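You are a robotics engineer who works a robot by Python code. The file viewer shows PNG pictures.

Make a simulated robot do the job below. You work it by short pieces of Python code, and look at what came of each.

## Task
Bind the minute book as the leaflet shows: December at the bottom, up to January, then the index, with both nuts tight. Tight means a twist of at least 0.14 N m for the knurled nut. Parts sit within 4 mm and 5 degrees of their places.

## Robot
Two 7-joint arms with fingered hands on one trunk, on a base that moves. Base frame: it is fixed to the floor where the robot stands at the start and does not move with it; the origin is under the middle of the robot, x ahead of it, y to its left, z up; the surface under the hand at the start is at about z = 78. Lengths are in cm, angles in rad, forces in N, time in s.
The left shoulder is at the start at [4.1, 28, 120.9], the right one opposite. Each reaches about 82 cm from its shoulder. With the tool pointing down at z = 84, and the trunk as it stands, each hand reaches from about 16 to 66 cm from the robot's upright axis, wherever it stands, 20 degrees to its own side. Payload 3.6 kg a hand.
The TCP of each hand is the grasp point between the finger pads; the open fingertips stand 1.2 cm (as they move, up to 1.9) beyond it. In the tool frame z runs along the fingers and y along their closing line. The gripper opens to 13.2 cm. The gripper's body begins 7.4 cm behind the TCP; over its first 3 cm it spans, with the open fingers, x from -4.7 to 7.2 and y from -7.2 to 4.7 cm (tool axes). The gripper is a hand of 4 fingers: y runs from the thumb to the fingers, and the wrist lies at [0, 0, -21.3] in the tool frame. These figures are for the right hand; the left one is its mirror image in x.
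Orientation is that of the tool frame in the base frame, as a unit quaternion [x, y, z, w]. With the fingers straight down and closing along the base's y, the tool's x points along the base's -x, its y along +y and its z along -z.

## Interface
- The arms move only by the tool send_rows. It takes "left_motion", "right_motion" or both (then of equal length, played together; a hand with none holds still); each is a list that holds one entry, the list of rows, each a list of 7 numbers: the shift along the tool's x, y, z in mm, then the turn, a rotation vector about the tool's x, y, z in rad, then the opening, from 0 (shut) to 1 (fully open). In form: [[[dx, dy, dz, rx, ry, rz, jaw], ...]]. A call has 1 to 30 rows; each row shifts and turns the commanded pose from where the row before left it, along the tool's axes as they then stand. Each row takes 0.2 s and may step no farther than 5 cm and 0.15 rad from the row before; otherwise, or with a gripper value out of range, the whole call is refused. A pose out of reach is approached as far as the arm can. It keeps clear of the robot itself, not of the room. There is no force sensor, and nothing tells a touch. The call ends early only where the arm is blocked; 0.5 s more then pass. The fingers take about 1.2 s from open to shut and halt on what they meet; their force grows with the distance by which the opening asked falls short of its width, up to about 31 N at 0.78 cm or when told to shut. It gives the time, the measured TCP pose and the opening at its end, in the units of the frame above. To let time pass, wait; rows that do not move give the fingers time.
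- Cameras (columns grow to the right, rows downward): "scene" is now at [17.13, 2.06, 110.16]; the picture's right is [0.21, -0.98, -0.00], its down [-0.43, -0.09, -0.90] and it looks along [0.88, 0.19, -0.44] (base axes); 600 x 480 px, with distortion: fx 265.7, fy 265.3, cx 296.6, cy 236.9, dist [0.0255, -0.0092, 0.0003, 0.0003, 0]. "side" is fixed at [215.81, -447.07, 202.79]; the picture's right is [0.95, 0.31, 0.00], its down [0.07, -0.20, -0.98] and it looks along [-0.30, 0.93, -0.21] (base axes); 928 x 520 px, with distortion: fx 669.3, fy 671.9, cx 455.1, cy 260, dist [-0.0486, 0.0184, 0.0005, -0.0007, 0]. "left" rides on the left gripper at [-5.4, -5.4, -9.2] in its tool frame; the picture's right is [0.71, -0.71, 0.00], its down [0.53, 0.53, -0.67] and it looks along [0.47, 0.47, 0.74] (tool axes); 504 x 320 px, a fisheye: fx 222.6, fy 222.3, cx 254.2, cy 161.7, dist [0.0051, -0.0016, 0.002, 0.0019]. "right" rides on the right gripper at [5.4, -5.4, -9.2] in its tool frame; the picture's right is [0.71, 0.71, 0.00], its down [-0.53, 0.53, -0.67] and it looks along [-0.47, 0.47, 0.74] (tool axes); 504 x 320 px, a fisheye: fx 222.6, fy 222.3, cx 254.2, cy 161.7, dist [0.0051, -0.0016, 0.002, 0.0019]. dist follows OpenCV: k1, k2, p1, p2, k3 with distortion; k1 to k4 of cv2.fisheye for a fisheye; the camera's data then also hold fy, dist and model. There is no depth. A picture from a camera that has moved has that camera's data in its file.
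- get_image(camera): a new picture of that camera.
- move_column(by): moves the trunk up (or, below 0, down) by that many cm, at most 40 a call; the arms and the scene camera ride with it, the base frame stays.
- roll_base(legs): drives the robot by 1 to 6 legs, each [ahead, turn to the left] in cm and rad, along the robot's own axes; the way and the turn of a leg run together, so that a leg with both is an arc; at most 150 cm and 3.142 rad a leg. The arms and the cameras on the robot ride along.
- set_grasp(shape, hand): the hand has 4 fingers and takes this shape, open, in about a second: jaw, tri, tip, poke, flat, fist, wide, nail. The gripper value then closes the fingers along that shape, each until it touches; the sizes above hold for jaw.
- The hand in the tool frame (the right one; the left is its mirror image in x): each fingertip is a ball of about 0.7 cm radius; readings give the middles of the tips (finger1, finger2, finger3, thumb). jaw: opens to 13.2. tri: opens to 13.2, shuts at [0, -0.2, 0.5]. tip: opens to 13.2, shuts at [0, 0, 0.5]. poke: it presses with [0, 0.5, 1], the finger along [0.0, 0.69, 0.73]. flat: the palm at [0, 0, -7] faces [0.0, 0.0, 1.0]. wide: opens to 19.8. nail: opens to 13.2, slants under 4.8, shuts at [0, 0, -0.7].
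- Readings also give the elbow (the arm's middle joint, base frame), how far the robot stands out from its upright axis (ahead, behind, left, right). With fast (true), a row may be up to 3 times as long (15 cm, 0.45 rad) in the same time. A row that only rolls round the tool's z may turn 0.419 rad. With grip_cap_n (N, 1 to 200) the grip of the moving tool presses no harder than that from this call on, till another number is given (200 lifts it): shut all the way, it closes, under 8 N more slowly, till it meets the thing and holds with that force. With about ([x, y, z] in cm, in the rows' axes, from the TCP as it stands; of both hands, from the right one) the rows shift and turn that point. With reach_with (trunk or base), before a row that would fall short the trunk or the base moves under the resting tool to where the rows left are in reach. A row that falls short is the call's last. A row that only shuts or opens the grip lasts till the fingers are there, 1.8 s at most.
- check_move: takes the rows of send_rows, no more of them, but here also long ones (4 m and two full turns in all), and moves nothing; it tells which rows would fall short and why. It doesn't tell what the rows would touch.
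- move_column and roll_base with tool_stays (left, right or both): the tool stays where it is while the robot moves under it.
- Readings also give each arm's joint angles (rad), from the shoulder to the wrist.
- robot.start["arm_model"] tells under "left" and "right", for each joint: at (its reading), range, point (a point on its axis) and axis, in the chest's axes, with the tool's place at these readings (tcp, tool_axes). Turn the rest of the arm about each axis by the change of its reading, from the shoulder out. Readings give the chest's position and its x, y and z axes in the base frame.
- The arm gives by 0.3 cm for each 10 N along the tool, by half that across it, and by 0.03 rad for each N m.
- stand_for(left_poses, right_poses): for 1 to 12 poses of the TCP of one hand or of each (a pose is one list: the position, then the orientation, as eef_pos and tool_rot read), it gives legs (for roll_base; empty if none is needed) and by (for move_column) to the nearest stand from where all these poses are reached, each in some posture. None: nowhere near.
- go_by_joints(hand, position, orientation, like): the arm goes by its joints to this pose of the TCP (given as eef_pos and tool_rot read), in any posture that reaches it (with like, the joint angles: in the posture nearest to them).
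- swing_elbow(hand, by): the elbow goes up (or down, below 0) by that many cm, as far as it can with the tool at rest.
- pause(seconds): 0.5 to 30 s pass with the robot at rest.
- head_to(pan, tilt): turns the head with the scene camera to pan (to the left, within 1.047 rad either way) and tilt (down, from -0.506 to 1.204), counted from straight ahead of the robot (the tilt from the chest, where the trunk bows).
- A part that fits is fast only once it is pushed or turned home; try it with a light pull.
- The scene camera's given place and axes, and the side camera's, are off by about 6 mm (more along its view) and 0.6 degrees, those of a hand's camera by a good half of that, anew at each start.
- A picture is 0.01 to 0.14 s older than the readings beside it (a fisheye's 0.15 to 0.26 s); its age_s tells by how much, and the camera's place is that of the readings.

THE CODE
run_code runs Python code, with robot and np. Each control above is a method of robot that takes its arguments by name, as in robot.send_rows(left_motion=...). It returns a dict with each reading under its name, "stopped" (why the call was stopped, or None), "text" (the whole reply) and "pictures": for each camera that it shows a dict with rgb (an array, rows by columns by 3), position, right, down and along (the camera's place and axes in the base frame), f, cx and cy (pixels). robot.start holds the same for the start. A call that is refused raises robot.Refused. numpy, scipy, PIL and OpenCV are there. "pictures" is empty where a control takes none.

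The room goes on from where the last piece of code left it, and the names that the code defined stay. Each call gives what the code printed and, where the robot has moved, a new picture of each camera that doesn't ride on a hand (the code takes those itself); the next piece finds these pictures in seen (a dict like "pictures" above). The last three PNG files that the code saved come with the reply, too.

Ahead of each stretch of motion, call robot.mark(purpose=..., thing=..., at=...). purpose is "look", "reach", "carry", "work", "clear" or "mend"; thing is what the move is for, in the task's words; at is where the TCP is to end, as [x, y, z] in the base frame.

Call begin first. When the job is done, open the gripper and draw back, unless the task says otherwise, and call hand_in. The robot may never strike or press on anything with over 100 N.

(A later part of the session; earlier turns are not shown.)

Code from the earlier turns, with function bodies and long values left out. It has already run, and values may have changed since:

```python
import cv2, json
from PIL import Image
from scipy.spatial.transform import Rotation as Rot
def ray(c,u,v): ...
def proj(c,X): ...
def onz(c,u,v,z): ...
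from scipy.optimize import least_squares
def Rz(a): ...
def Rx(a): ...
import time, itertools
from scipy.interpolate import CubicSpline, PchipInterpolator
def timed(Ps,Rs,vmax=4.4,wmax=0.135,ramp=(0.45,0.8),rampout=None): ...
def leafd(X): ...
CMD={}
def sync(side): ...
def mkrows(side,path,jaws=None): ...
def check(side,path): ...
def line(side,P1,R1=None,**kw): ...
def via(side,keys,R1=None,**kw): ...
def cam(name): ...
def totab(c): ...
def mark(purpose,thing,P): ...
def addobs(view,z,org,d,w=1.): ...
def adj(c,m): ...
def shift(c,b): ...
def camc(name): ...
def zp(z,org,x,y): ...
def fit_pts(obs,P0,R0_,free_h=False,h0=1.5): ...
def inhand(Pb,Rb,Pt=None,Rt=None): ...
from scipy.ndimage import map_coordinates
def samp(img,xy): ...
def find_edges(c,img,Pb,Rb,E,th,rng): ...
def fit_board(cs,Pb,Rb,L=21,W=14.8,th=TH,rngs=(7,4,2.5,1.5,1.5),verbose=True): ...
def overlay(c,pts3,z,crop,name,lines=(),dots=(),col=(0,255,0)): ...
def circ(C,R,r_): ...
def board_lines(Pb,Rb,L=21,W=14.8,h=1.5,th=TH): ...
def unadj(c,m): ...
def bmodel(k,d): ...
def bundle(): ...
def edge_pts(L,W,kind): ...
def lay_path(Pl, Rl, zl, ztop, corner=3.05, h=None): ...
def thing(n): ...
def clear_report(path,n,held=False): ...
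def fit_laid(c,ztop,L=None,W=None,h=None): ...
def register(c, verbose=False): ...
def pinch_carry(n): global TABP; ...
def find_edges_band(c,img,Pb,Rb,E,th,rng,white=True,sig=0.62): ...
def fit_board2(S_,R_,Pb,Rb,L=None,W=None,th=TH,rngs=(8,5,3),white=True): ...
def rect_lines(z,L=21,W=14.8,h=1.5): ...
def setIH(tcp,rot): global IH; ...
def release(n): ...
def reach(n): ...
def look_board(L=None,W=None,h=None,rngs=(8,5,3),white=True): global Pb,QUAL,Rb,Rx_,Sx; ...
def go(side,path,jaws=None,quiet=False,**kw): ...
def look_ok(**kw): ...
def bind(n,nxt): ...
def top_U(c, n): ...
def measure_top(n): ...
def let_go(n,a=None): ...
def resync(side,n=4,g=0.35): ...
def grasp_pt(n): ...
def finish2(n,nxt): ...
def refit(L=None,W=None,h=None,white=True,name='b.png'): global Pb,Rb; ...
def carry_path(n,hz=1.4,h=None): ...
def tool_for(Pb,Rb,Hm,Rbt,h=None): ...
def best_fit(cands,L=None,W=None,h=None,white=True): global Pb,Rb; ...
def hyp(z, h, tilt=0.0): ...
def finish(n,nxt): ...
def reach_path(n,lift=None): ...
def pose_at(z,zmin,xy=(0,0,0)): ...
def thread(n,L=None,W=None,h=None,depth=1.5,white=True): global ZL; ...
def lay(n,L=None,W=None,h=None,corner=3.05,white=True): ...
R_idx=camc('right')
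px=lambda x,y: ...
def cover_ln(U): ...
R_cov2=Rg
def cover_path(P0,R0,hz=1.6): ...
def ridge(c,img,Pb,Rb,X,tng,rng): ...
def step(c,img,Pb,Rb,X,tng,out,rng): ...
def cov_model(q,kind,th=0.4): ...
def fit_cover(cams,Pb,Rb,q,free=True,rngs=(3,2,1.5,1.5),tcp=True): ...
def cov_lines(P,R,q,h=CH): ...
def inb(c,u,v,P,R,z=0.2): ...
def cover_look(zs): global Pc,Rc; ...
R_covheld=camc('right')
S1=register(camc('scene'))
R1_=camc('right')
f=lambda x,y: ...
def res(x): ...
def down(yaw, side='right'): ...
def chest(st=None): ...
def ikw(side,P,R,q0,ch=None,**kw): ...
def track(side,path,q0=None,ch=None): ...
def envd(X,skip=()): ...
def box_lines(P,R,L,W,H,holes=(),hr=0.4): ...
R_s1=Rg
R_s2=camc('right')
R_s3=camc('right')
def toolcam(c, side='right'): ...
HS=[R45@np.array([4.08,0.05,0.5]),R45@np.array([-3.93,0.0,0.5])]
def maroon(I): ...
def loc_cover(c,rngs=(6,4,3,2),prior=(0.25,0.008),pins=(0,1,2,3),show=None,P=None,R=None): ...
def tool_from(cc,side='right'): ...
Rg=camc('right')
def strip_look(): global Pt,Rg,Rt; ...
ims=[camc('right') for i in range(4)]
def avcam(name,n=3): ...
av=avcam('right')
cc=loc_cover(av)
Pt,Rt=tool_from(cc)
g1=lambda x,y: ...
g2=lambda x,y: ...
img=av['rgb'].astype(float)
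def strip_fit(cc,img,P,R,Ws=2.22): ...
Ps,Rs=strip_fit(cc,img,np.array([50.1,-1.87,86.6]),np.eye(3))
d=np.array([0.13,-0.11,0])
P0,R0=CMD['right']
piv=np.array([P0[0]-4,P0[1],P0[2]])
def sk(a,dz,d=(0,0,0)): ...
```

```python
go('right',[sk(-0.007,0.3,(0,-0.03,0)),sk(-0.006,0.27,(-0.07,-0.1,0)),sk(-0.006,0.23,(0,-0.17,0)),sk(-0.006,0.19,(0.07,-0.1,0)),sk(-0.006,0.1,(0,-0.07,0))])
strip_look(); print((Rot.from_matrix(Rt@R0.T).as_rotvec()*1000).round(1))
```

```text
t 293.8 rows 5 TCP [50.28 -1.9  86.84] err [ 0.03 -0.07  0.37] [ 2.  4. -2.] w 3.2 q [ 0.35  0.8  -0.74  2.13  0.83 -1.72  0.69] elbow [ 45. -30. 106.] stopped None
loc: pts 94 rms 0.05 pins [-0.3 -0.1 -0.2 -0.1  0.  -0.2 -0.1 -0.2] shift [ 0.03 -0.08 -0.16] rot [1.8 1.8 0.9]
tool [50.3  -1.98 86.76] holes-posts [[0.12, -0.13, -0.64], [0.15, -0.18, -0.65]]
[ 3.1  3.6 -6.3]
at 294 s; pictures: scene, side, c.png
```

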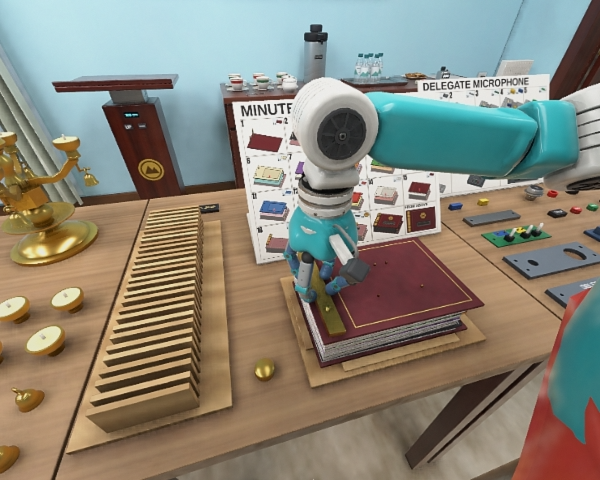

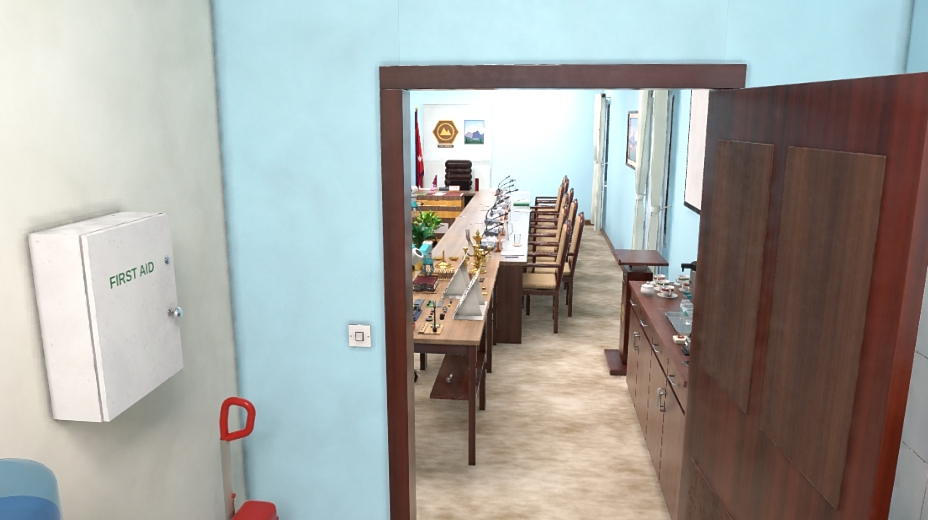

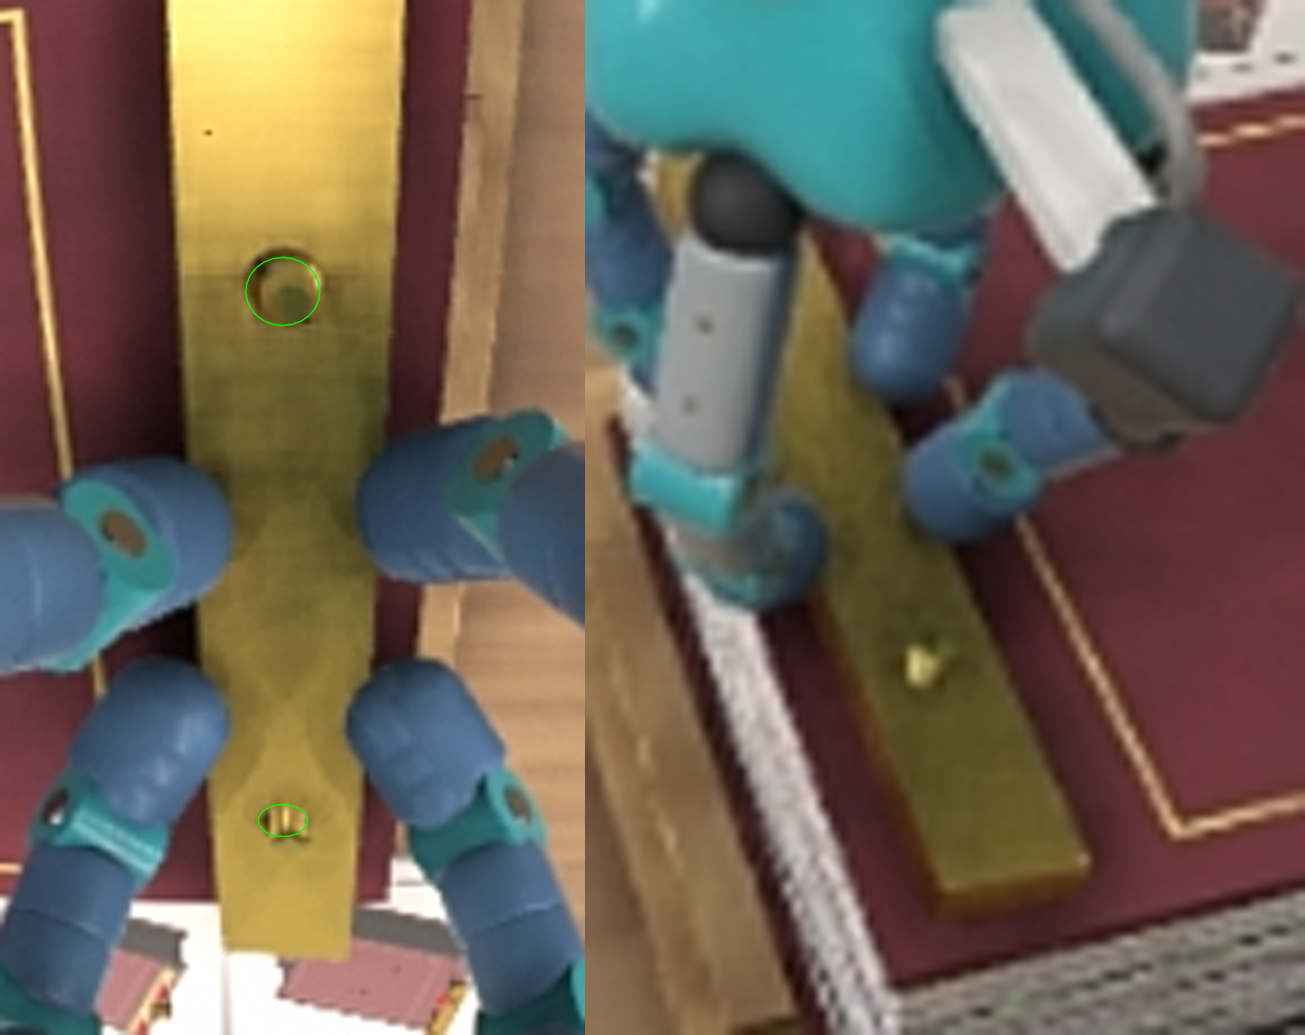

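```python
def zoomat(c,X,z,hw,hh,lines=(),pts=()):
    p=proj(c,X)[0].round().astype(int); return overlay(c,list(pts),z,(p[0]-hw,p[1]-hh,p[0]+hw,p[1]+hh),None,lines)
c1=loc_cover(R1_)
TIP=[np.array([46.23,-1.81,86.76]),np.array([54.22,-1.90,86.76])]
row1=[zoomat(c,t-[0,0,0.8],20,12,15,pts=[t,t-[0,0,0.72],t-[0,0,1.1],t-[0,0,1.63]]) for c,t in((c1,TIP[0]),(c1,TIP[1]),(S1,TIP[0]))]
av=avcam('right',4); cc=loc_cover(av); Sn=register(avcam('scene',4))
row2=[zoomat(cc,TIP[0]-[0,0,0.3],20,12,15,pts=[TIP[0]]),zoomat(cc,TIP[1]-[0,0,0.3],20,12,15,pts=[TIP[1]]),zoomat(Sn,TIP[0]-[0,0,0.8],20,12,15,pts=[TIP[0]])]
Image.fromarray(np.vstack([np.hstack(row1),np.hstack(row2)])).save('c.png')
Pt,Rt=tool_from(cc); ctr=Pt+Rt@(HS[0]+HS[1])/2
overlay(Sn,[],14,(305,290,365,350),'a.png',box_lines(ctr,Rz(-0.012),14.9,2.18,0)+box_lines(ctr,Rz(-0.012),14.9,2.18,-0.6));
```

```text
loc: pts 125 rms 0.06 pins [-0.1  0.3  0.1  0.2  0.   0.1 -0.1  0.1] shift [0.12 0.06 0.01] rot [ 1.8  1.7 -2.1]
loc: pts 94 rms 0.05 pins [-0.3 -0.1 -0.2 -0.1  0.  -0.2 -0.  -0.2] shift [ 0.03 -0.08 -0.16] rot [1.9 1.9 0.9]
at 294 s; pictures: c.png, a.png
```

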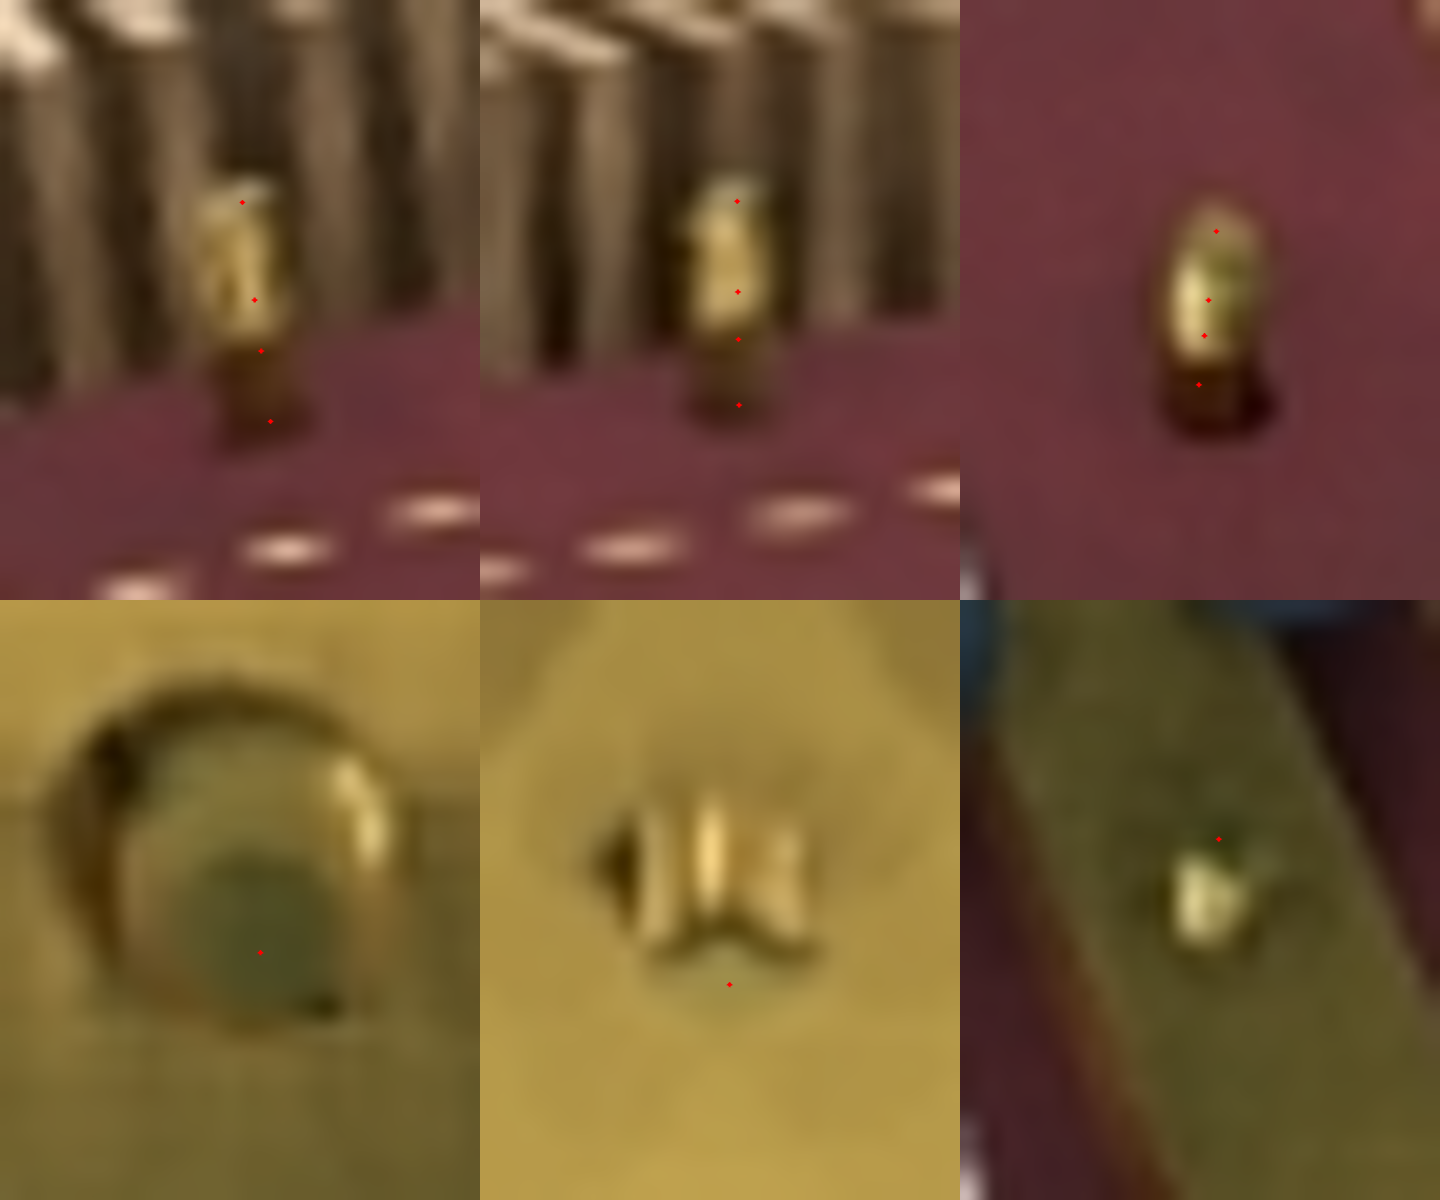

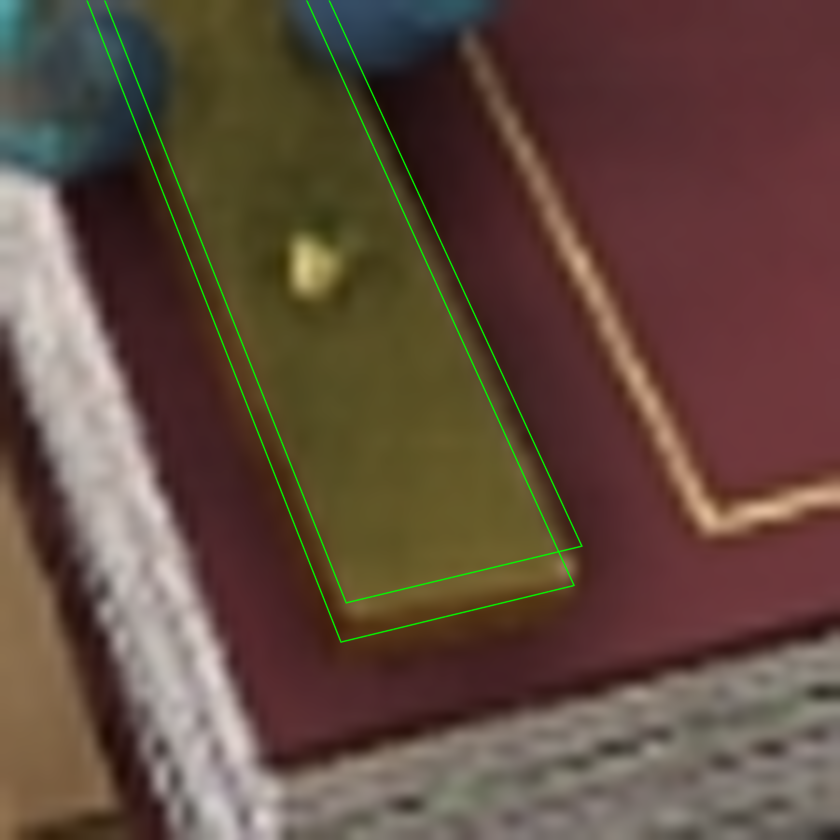

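```python
go('right',[sk(-0.006,0.33,(0,-0.04,0)),sk(-0.006,0.3,(0,0.02,0)),sk(-0.006,0.25,(0,0.08,0)),sk(-0.006,0.15,(0,0.1,0))])
strip_look(); print((Rot.from_matrix(Rt@R0.T).as_rotvec()*1000).round(1))
av=avcam('right',3); cc=loc_cover(av)
Image.fromarray(np.hstack([zoomat(cc,t-[0,0,0.4],20,14,15,pts=[t]) for t in TIP])).save('a.png')
```

```text
t 294.7 rows 4 TCP [50.25 -1.74 86.8 ] err [ 0.   -0.08  0.28] [-4.  2.  1.] w 3.2 q [ 0.36  0.79 -0.74  2.13  0.83 -1.73  0.7 ] elbow [ 45. -30. 105.] stopped None
loc: pts 94 rms 0.06 pins [-0.2 -0.1 -0.1 -0.1  0.  -0.1  0.  -0. ] shift [-0.11 -0.17 -0.12] rot [ 3.1  3.4 -0.4]
tool [50.31 -1.92 86.76] holes-posts [[0.13, -0.07, -0.64], [0.16, -0.13, -0.65]]
[-0.2  3.7 -7.7]
loc: pts 94 rms 0.06 pins [-0.2 -0.1 -0.1 -0.1  0.  -0.1  0.  -0.1] shift [-0.11 -0.17 -0.12] rot [ 3.1  3.4 -0.4]
at 295 s; pictures: scene, side, c.png, a.png
```

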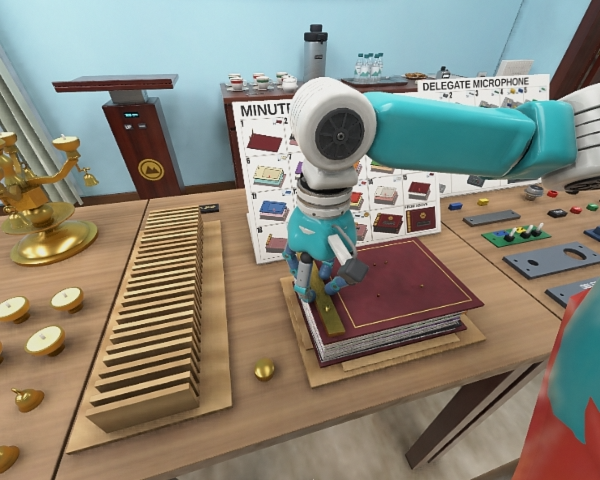

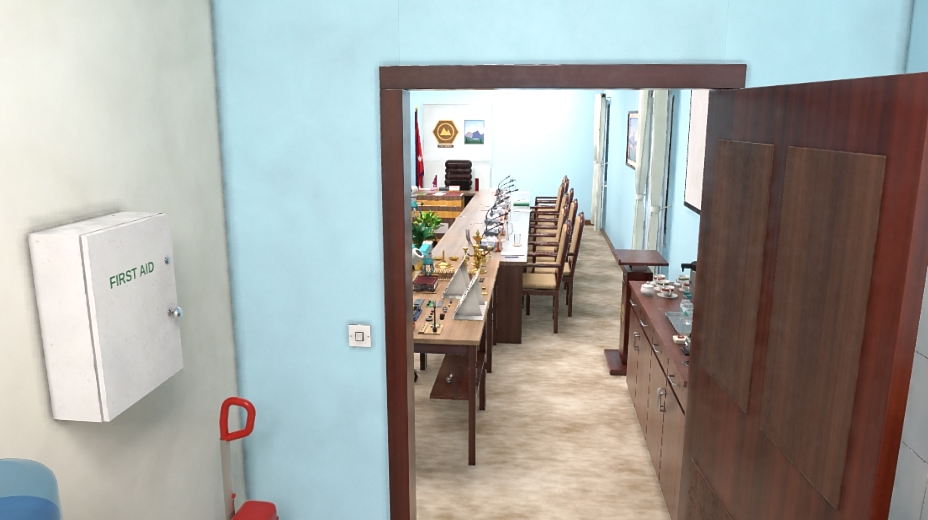

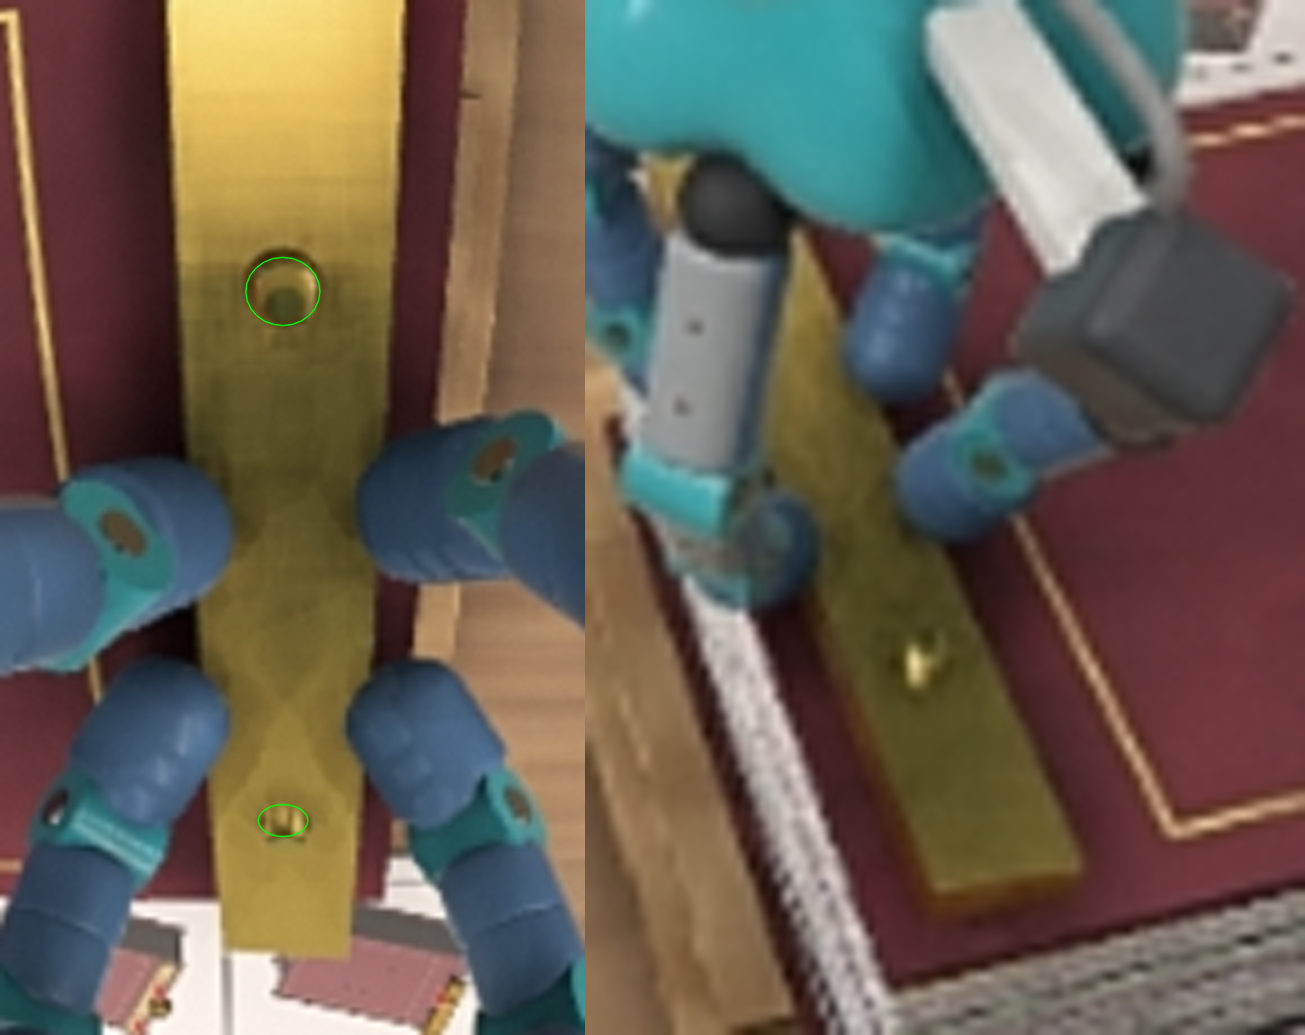

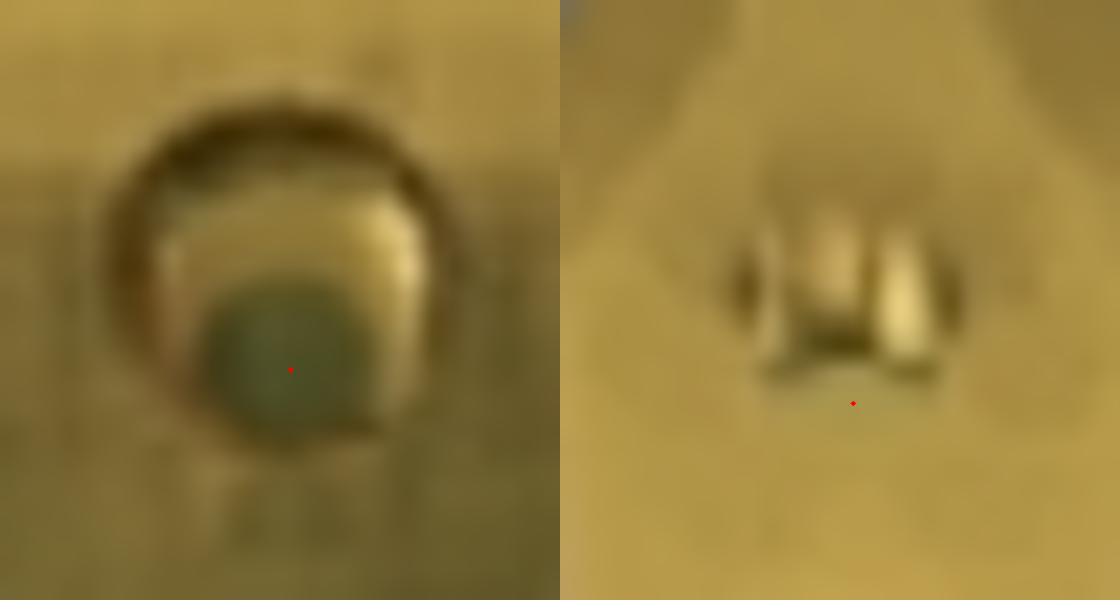

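```python
from scipy.optimize import minimize
# two pictures from before the pick-up: R_s1 (high), R_s2 (low).  Motion from the strip's holes, table depth from its grain and seam
t1,t2=toolcam(R_s1),toolcam(R_s2)
def solve_z(t,ha,hb):
    zs=np.linspace(-1,6,701); d=[np.linalg.norm(onz(t,*ha,z)-onz(t,*hb,z)) for z in zs]; z=np.interp(8.0,d,zs); return onz(t,*ha,z),onz(t,*hb,z)
A1,B1=solve_z(t1,zp(7,(180,30),522,185),zp(7,(180,30),521,904)); A2,B2=solve_z(t2,zp(4,(180,10),294,261),zp(4,(180,10),295,731))
print(A1.round(2),B1.round(2),A2.round(2),B2.round(2))
sh=(A1+B1-A2-B2)/2
def gray(c): 
    g=cv2.GaussianBlur(c['rgb'].astype(np.float32).mean(2),(0,0),0.8); return g/cv2.GaussianBlur(g,(0,0),6)-1
g1_,g2_=gray(R_s1),gray(R_s2)
def wood(c):
    I=c['rgb'].astype(float); m=(I[...,0]>1.15*I[...,1])&(I[...,1]>1.1*I[...,2])&(I[...,1]<1.42*I[...,2]); m=cv2.morphologyEx(m.astype(np.uint8),cv2.MORPH_CLOSE,np.ones((7,7),np.uint8)); return cv2.erode(m,np.ones((11,11),np.uint8))>0
m1,m2=wood(R_s1),wood(R_s2)
yy,xx=np.nonzero(m2); k=(np.hypot(xx-254,yy-161)<215); yy,xx=yy[k][::3],xx[k][::3]
Dr=np.array([ray(t2,x,y) for x,y in zip(xx,yy)]); k=Dr[:,2]>0.5; Dr,xx,yy=Dr[k],xx[k],yy[k]
for dz in np.arange(0.5,1.5,0.1):
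    z=A2[2]+dz; X=t2['position']+Dr*((z-t2['position'][2])/Dr[:,2])[:,None]
    def cost(x):
        p=proj(t1,X+sh+[x[0],x[1],0]); ok=map_coordinates(m1.astype(float),[p[:,1],p[:,0]],order=0)>0.5
        return -np.corrcoef(map_coordinates(g1_,[p[ok,1],p[ok,0]],order=1),g2_[yy[ok],xx[ok]])[0,1]
    s=minimize(cost,[0,0],method='Nelder-Mead',options=dict(initial_simplex=[[0,0],[.05,0],[0,.05]],xatol=0.005)); print(round(dz,2),round(-cost([0,0]),3),round(-s.fun,3),s.x.round(2))
a=overlay(Rg,[],9,(222,190,302,255),None); b=overlay(R_s3,[],9,(222,190,302,255),None)
Image.fromarray(np.hstack([a,b])).save('a.png')
```

```text
[ 2.97 -2.77  3.9 ] [-2.7   2.87  3.9 ] [ 2.94 -2.82  0.46] [-2.73  2.83  0.46]
0.5 0.548 0.937 [-0.24  0.06]
0.6 0.632 0.941 [-0.21  0.05]
0.7 0.706 0.944 [-0.18  0.04]
0.8 0.772 0.945 [-0.16  0.04]
0.9 0.83 0.946 [-0.15  0.06]
1.0 0.876 0.944 [-0.12  0.05]
1.1 0.911 0.947 [-0.03 -0.03]
1.2 0.935 0.95 [-0.04  0.01]
1.3 0.947 0.95 [-0.03  0.02]
1.4 0.946 0.948 [-0.01  0.02]
at 295 s; pictures: a.png
```

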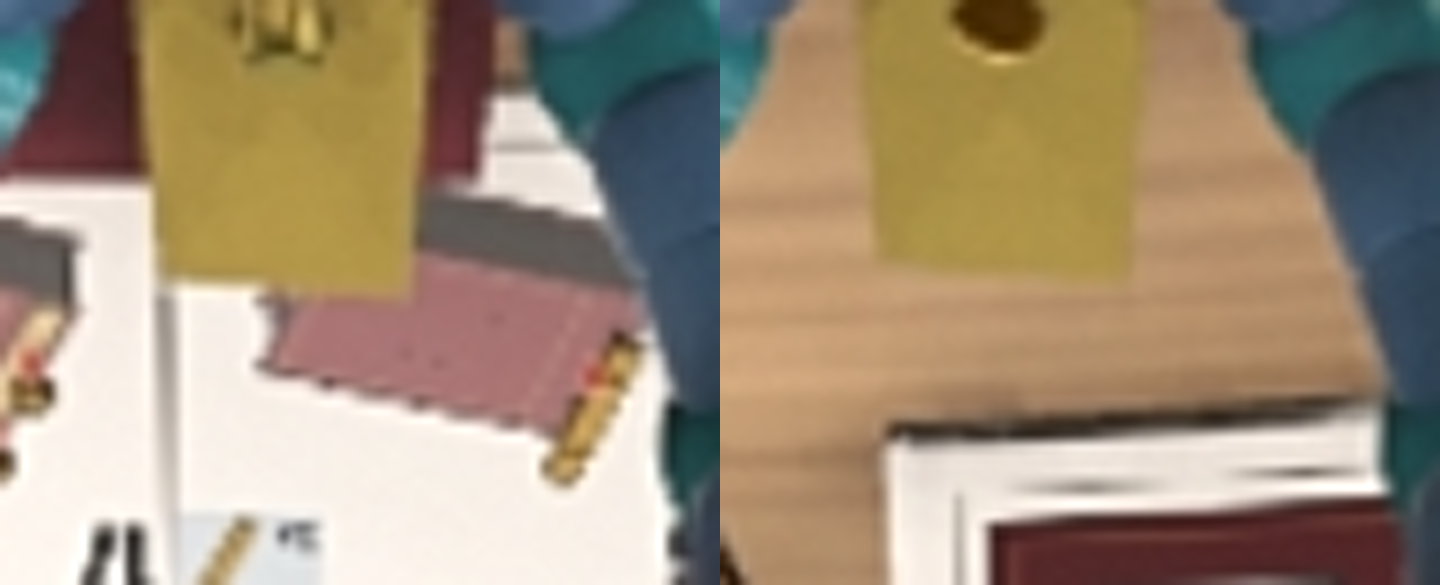

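```python
av=avcam('right',4); cc=loc_cover(av); Sn=register(avcam('scene',4))
N0=np.array([43.7,7.0,78.8])
ims=[zoomat(cc,N0,12,25,25),zoomat(S1,N0,20,15,15)]
print(proj(cc,N0),proj(S1,N0))
Image.fromarray(np.hstack(ims)).save('a.png')
c2=loc_cover(R_covheld) if False else None
Image.fromarray(np.hstack([zoomat(R_cov2,np.array([92.6,-8.4,78.8]),20,15,15),zoomat(c1,N0,20,15,15)])).save('b.png')
```

```text
loc: pts 94 rms 0.06 pins [-0.2 -0.1 -0.1 -0.1  0.  -0.1  0.  -0.1] shift [-0.11 -0.17 -0.12] rot [ 3.1  3.4 -0.4]
Traceback (most recent call last):
  File "code107", line 3, in <module>
    ims=[zoomat(cc,N0,12,25,25),zoomat(S1,N0,20,15,15)]
         ~~~~~~^^^^^^^^^^^^^^^^
  File "code104", line 2, in zoomat
    p=proj(c,X)[0].round().astype(int); return overlay(c,list(pts),z,(p[0]-hw,p[1]-hh,p[0]+hw,p[1]+hh),None,lines)
                                               ~~~~~~~^^^^^^^^^^^^^^^^^^^^^^^^^^^^^^^^^^^^^^^^^^^^^^^^^^^^^^^^^^^^
  File "code25", line 43, in overlay
    a=c['rgb'][crop[1]:crop[3],crop[0]:crop[2]]; a=np.ascontiguousarray(cv2.resize(a,None,fx=z,fy=z,interpolation=cv2.INTER_CUBIC))
                                                                        ~~~~~~~~~~^^^^^^^^^^^^^^^^^^^^^^^^^^^^^^^^^^^^^^^^^^^^^^^^
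cv2.error: OpenCV(4.12.0) /io/opencv/modules/imgproc/src/resize.cpp:4208: error: (-215:Assertion failed) !ssize.empty() in function 'resize'
at 295 s; pictures: none, as the robot has not moved
```

```python
def zoomat(c,X,z,hw,hh,lines=(),pts=()):
    p=proj(c,X)[0].round().astype(int); d=dict(c); d['rgb']=np.pad(c['rgb'],((60,60),(60,60),(0,0))); d['cx']=c['cx']+60; d['cy']=c['cy']+60
    zoomat.org=(p[0]-hw,p[1]-hh)
    return overlay(d,list(pts),z,(p[0]-hw+60,p[1]-hh+60,p[0]+hw+60,p[1]+hh+60),None,lines)
ims=[]
for c,z,h,X in((cc,12,25,N0),(S1,20,15,N0),(R_cov2,20,15,np.array([92.6,-8.4,78.8])),(R_idx,12,25,N0)):
    ims.append(zoomat(c,X,z,h,h)); print(zoomat.org,(X-c['position']).round(1))
Image.fromarray(np.vstack([np.hstack(ims[:2]),np.hstack(ims[2:])])).save('a.png')
```

```text
(np.int64(342), np.int64(-4)) [  0.9   8.8 -17.2]
(np.int64(253), np.int64(357)) [ 17.4  -0.9 -36.3]
(np.int64(41), np.int64(167)) [ 19.2 -19.8 -30.2]
(np.int64(66), np.int64(-32)) [ -3.7  -4.  -27.7]
at 295 s; pictures: a.png
```

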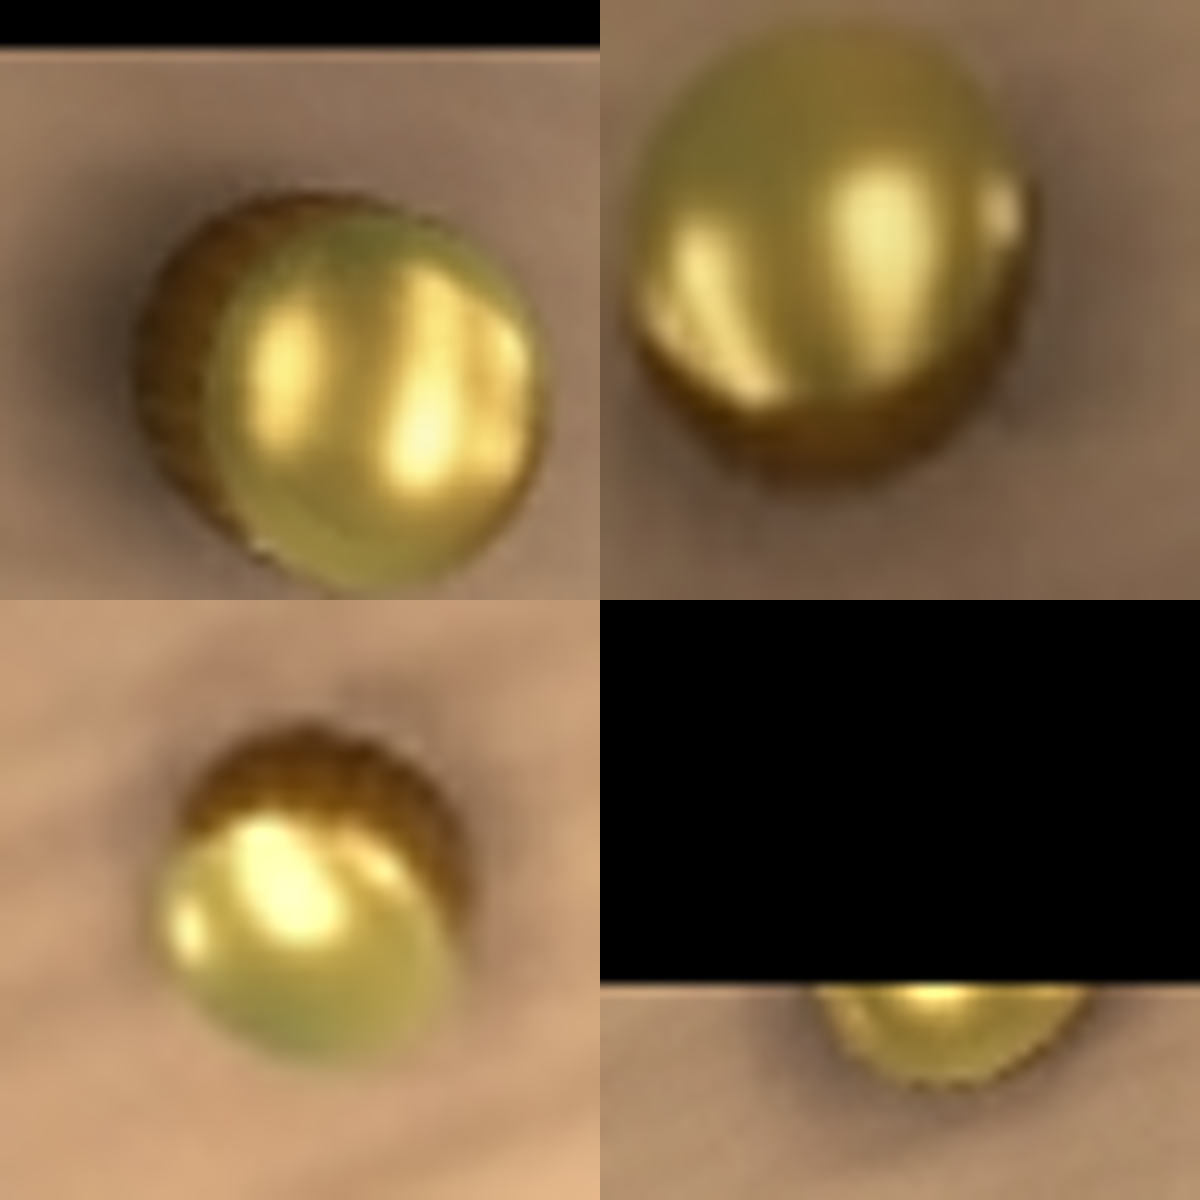

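```python
v1=lambda x,y:zp(12,(342,-4),x,y); v2=lambda x,y:zp(20,(253,357),x-600,y); v3=lambda x,y:zp(20,(41,167),x,y-600)
OB=[(cc,1,[v1(*p) for p in[(207,400),(240,285),(300,235),(380,213),(460,235),(520,300),(548,400),(520,490),(460,565),(370,595),(280,555),(225,480)]]),
    (cc,0,[v1(*p) for p in[(132,370),(160,265),(230,205),(310,188),(150,450),(195,510)]]),
    (S1,1,[v2(*p) for p in[(640,320),(700,385),(790,412),(880,395),(960,345),(1015,260),(660,130),(720,55),(850,18),(960,60),(1020,150)]]),
    (S1,0,[v2(*p) for p in[(680,420),(740,475),(820,497),(920,470),(1000,390),(1035,290)]])]
def res(x):
    u,v,z0,r_,h=x; return np.array([np.hypot(*(onz(c,*p,z0+k*h)[:2]-[u,v]))-r_ for c,k,ps in OB for p in ps])
s=least_squares(res,[43.7,7,78.1,1.2,1.2]); print(s.x.round(3),s.fun.std().round(3)); NUT=s.x.copy()
OB2=[(R_cov2,1,[v3(*p) for p in[(190,835),(250,808),(330,820),(410,870),(452,960),(430,1030),(340,1072),(230,1035),(165,950)]]),(R_cov2,0,[v3(*p) for p in[(190,790),(240,740),(310,720),(400,750),(460,820),(475,890)]])]
def res(x):
    u,v=x; return np.array([np.hypot(*(onz(c,*p,NUT[2]+k*NUT[4])[:2]-[u,v]))-NUT[3] for c,k,ps in OB2 for p in ps])
s=least_squares(res,[92.6,-8.4]); print(s.x.round(2),s.fun.std().round(3)); NUT2=s.x.copy()
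```

```text
[44.22  7.41 78.13  1.3   1.19] 0.027
[92.57 -8.38] 0.038
at 295 s; pictures: none, as the robot has not moved
```

```python
P0,R0=CMD['right']; piv=np.array([P0[0],P0[1]-0.05,P0[2]-0.9])
def rl(a,dz): return (piv+Rx(a)@(P0+[0,-0.05,0]-piv)+[0,0,dz],Rx(a)@R0)
pa=[rl(-0.035,0.12),rl(-0.07,0.03),rl(-0.095,-0.1)]; print(check('right',pa))
go('right',pa)
strip_look(); print((Rot.from_matrix(Rt@R0.T).as_rotvec()*1000).round(1))
```

```text
every row is in reach
t 295.7 rows 3 TCP [50.3  -1.61 86.7 ] err [0.06 0.02 0.28] [-1.  8. -4.] w 3.2 q [ 0.43  0.77 -0.82  2.08  0.84 -1.8   0.74] elbow [ 47. -28. 106.] stopped None
loc: pts 101 rms 0.07 pins [-0.2 -0.2 -0.1 -0.1 -0.1 -0.1  0.  -0.2] shift [-0.02 -0.32 -0.23] rot [10.6 -3.7  1.9]
tool [50.3  -1.8  86.63] holes-posts [[0.12, 0.02, -0.77], [0.15, -0.05, -0.77]]
[-83.9   4.3  -3. ]
at 296 s; pictures: scene, side, c.png
```

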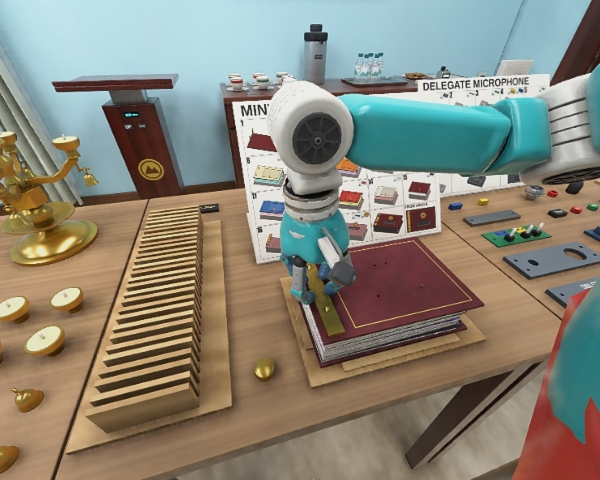

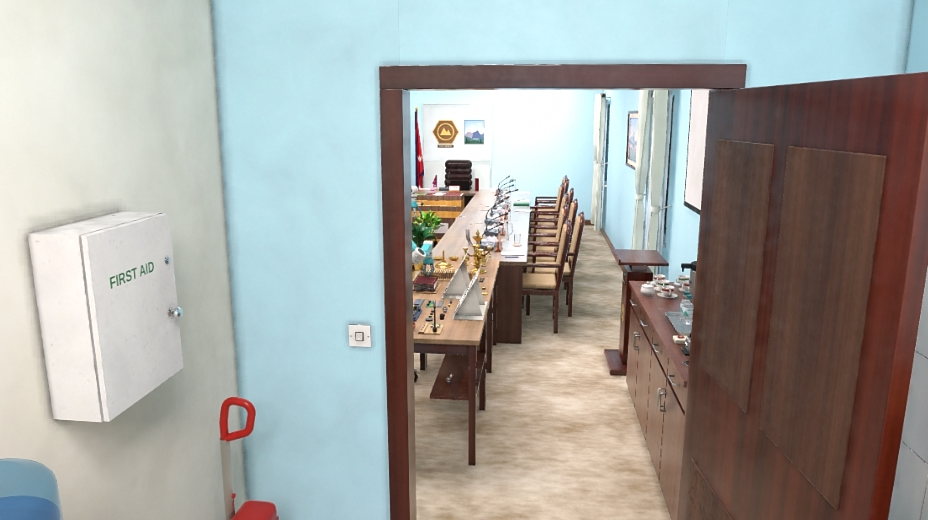

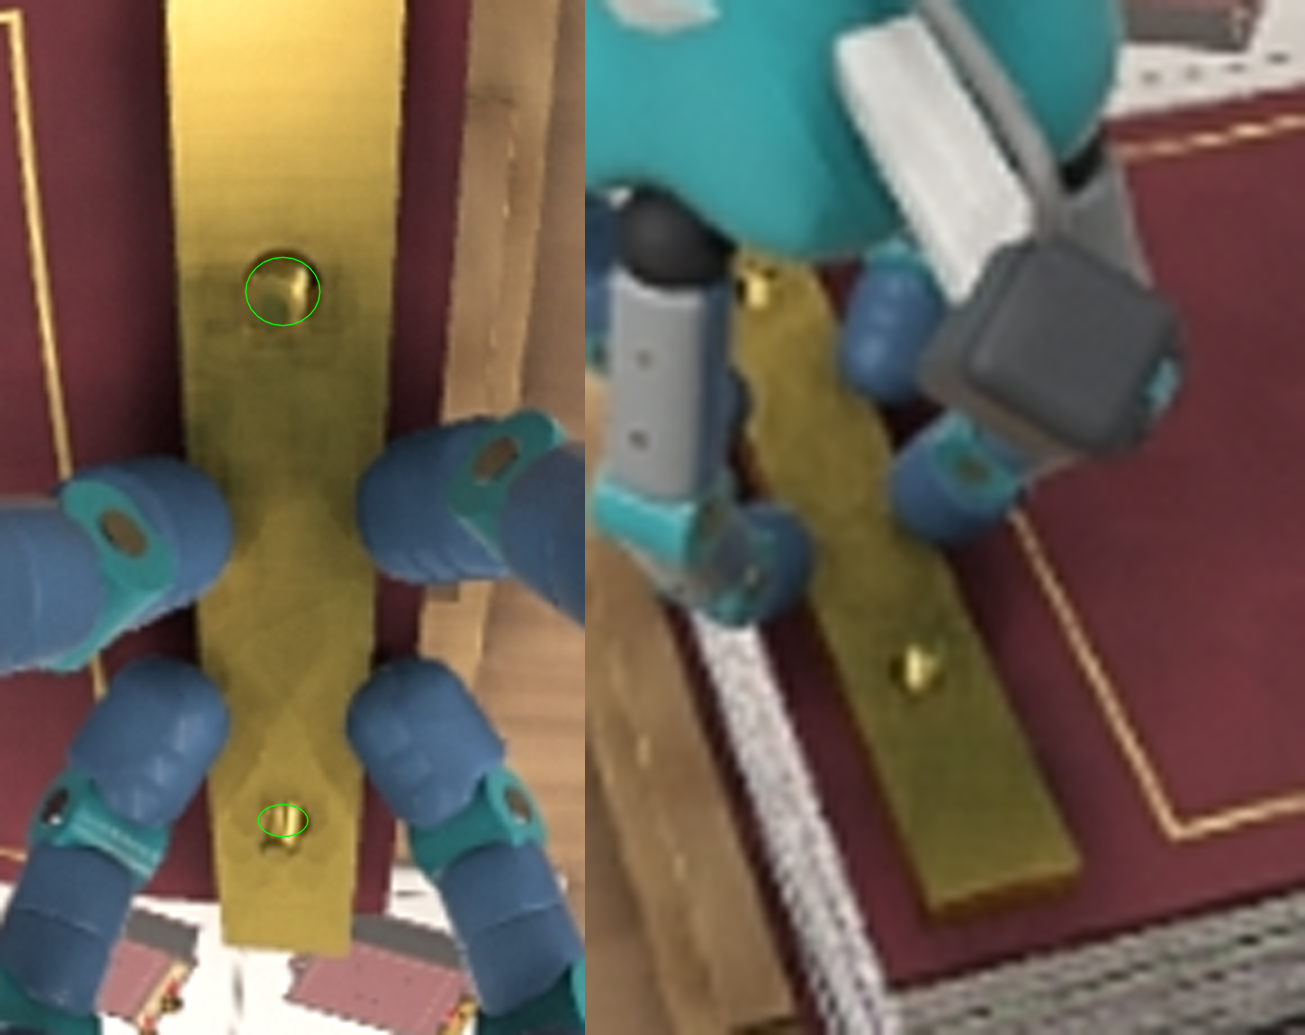

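```python
def yawof(R,side='right'):
    c=R@(np.array([1,-1,0.]) if side=='right' else np.array([-1,-1,0.])); return np.arctan2(c[1],c[0])
def ypath(side,keys,vmax=4.2,wmax=0.135,**kw):
    # keys: (pos, turn about the upright from the present yaw); any tilt of the tool fades out over the first part
    P0,R0=CMD[side]; y0=yawof(R0,side); tv=Rot.from_matrix(R0@down(y0,side).T).as_rotvec()
    A=np.array([list(P0)+[0]]+[list(p)+[a*vmax/wmax] for p,a in keys],float)
    d=np.r_[0,np.cumsum(np.linalg.norm(np.diff(A,axis=0),axis=1))]; t=np.linspace(0,d[-1],300)
    X=PchipInterpolator(d,A)(t) if len(A)>2 else A[0]+np.outer(t/d[-1],A[1]-A[0])
    f=np.clip(1-t/(0.6*d[-1]),0,1)
    Rs=np.array([Rot.from_rotvec(tv*fi).as_matrix()@down(y0+x*wmax/vmax,side) for fi,x in zip(f,X[:,3])])
    return timed(X[:,:3],Rs,vmax=vmax,wmax=wmax,**kw)
P0,R0=CMD['right']
mark('clear','brass strip',P0+[0,0.3,4])
go('right',[(P0+[0,0,0.3],R0)],jaws=0.34,quiet=True)
resync('right',n=1,g=0.3)
P0,R0=CMD['right']; y0=yawof(R0); turn=(0.36+2*np.pi)-y0%(2*np.pi); print(y0,turn)
PN=np.array([NUT[0],NUT[1],79.58])
pa=ypath('right',[(P0+[0,0.2,2.2],0),(P0+[-1,1.5,5],0.25),([46,5,92],turn*0.6),(PN+[0,0,8.5],turn*0.96),(PN+[0,0,5],turn),(PN+[0,0,3.5],turn)],wmax=0.27,vmax=3.8,rampout=(0.4,0.7))
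tr=track('right',pa); print(len(pa),tr[-1][0].round(2),clear_report(pa[2:],'x')); msg=robot.check_move(right_motion=[mkrows('right',pa)])['text'][:200]; print(msg)
assert msg.startswith('every')
mark('reach','knurled nut',PN)
go('right',pa,jaws=0.34,fast=True)
time.sleep(0.3); Rg=avcam('right',2); Sn=register(avcam('scene',2))
def nut_lines(P): return [circ(np.array(P,float),np.eye(3),NUT[3]),circ(np.array(P,float)+[0,0,NUT[4]],np.eye(3),NUT[3])]
overlay(Rg,[],2.4,(20,0,490,320),'c.png',nut_lines(NUT[:3])); overlay(Sn,[],7,(230,235,370,390),'a.png');
```

```text
3.1338904616452727 3.509294845534314
17 [ 0.95  0.68 -1.54  1.99  0.95 -1.32 -2.24] {}
every row is in reach
right fingertips at the last pose, as now bent (base frame): [[44.3, 15.5, 82.6], [41.3, 13.6, 82.7], [39.4, 16.6, 82.6], [42.5, 18.5, 82.6]]
t 300.2 rows 17 TCP [44.28  7.35 83.13] err [ 0.06 -0.06  0.05] [-3. -1.  3.] w 4.62 q [ 0.99  0.68 -1.58  2.    0.97 -1.29 -2.22] elbow [ 55. -18. 114.] stopped None
at 300 s; pictures: scene, side, c.png, a.png
```

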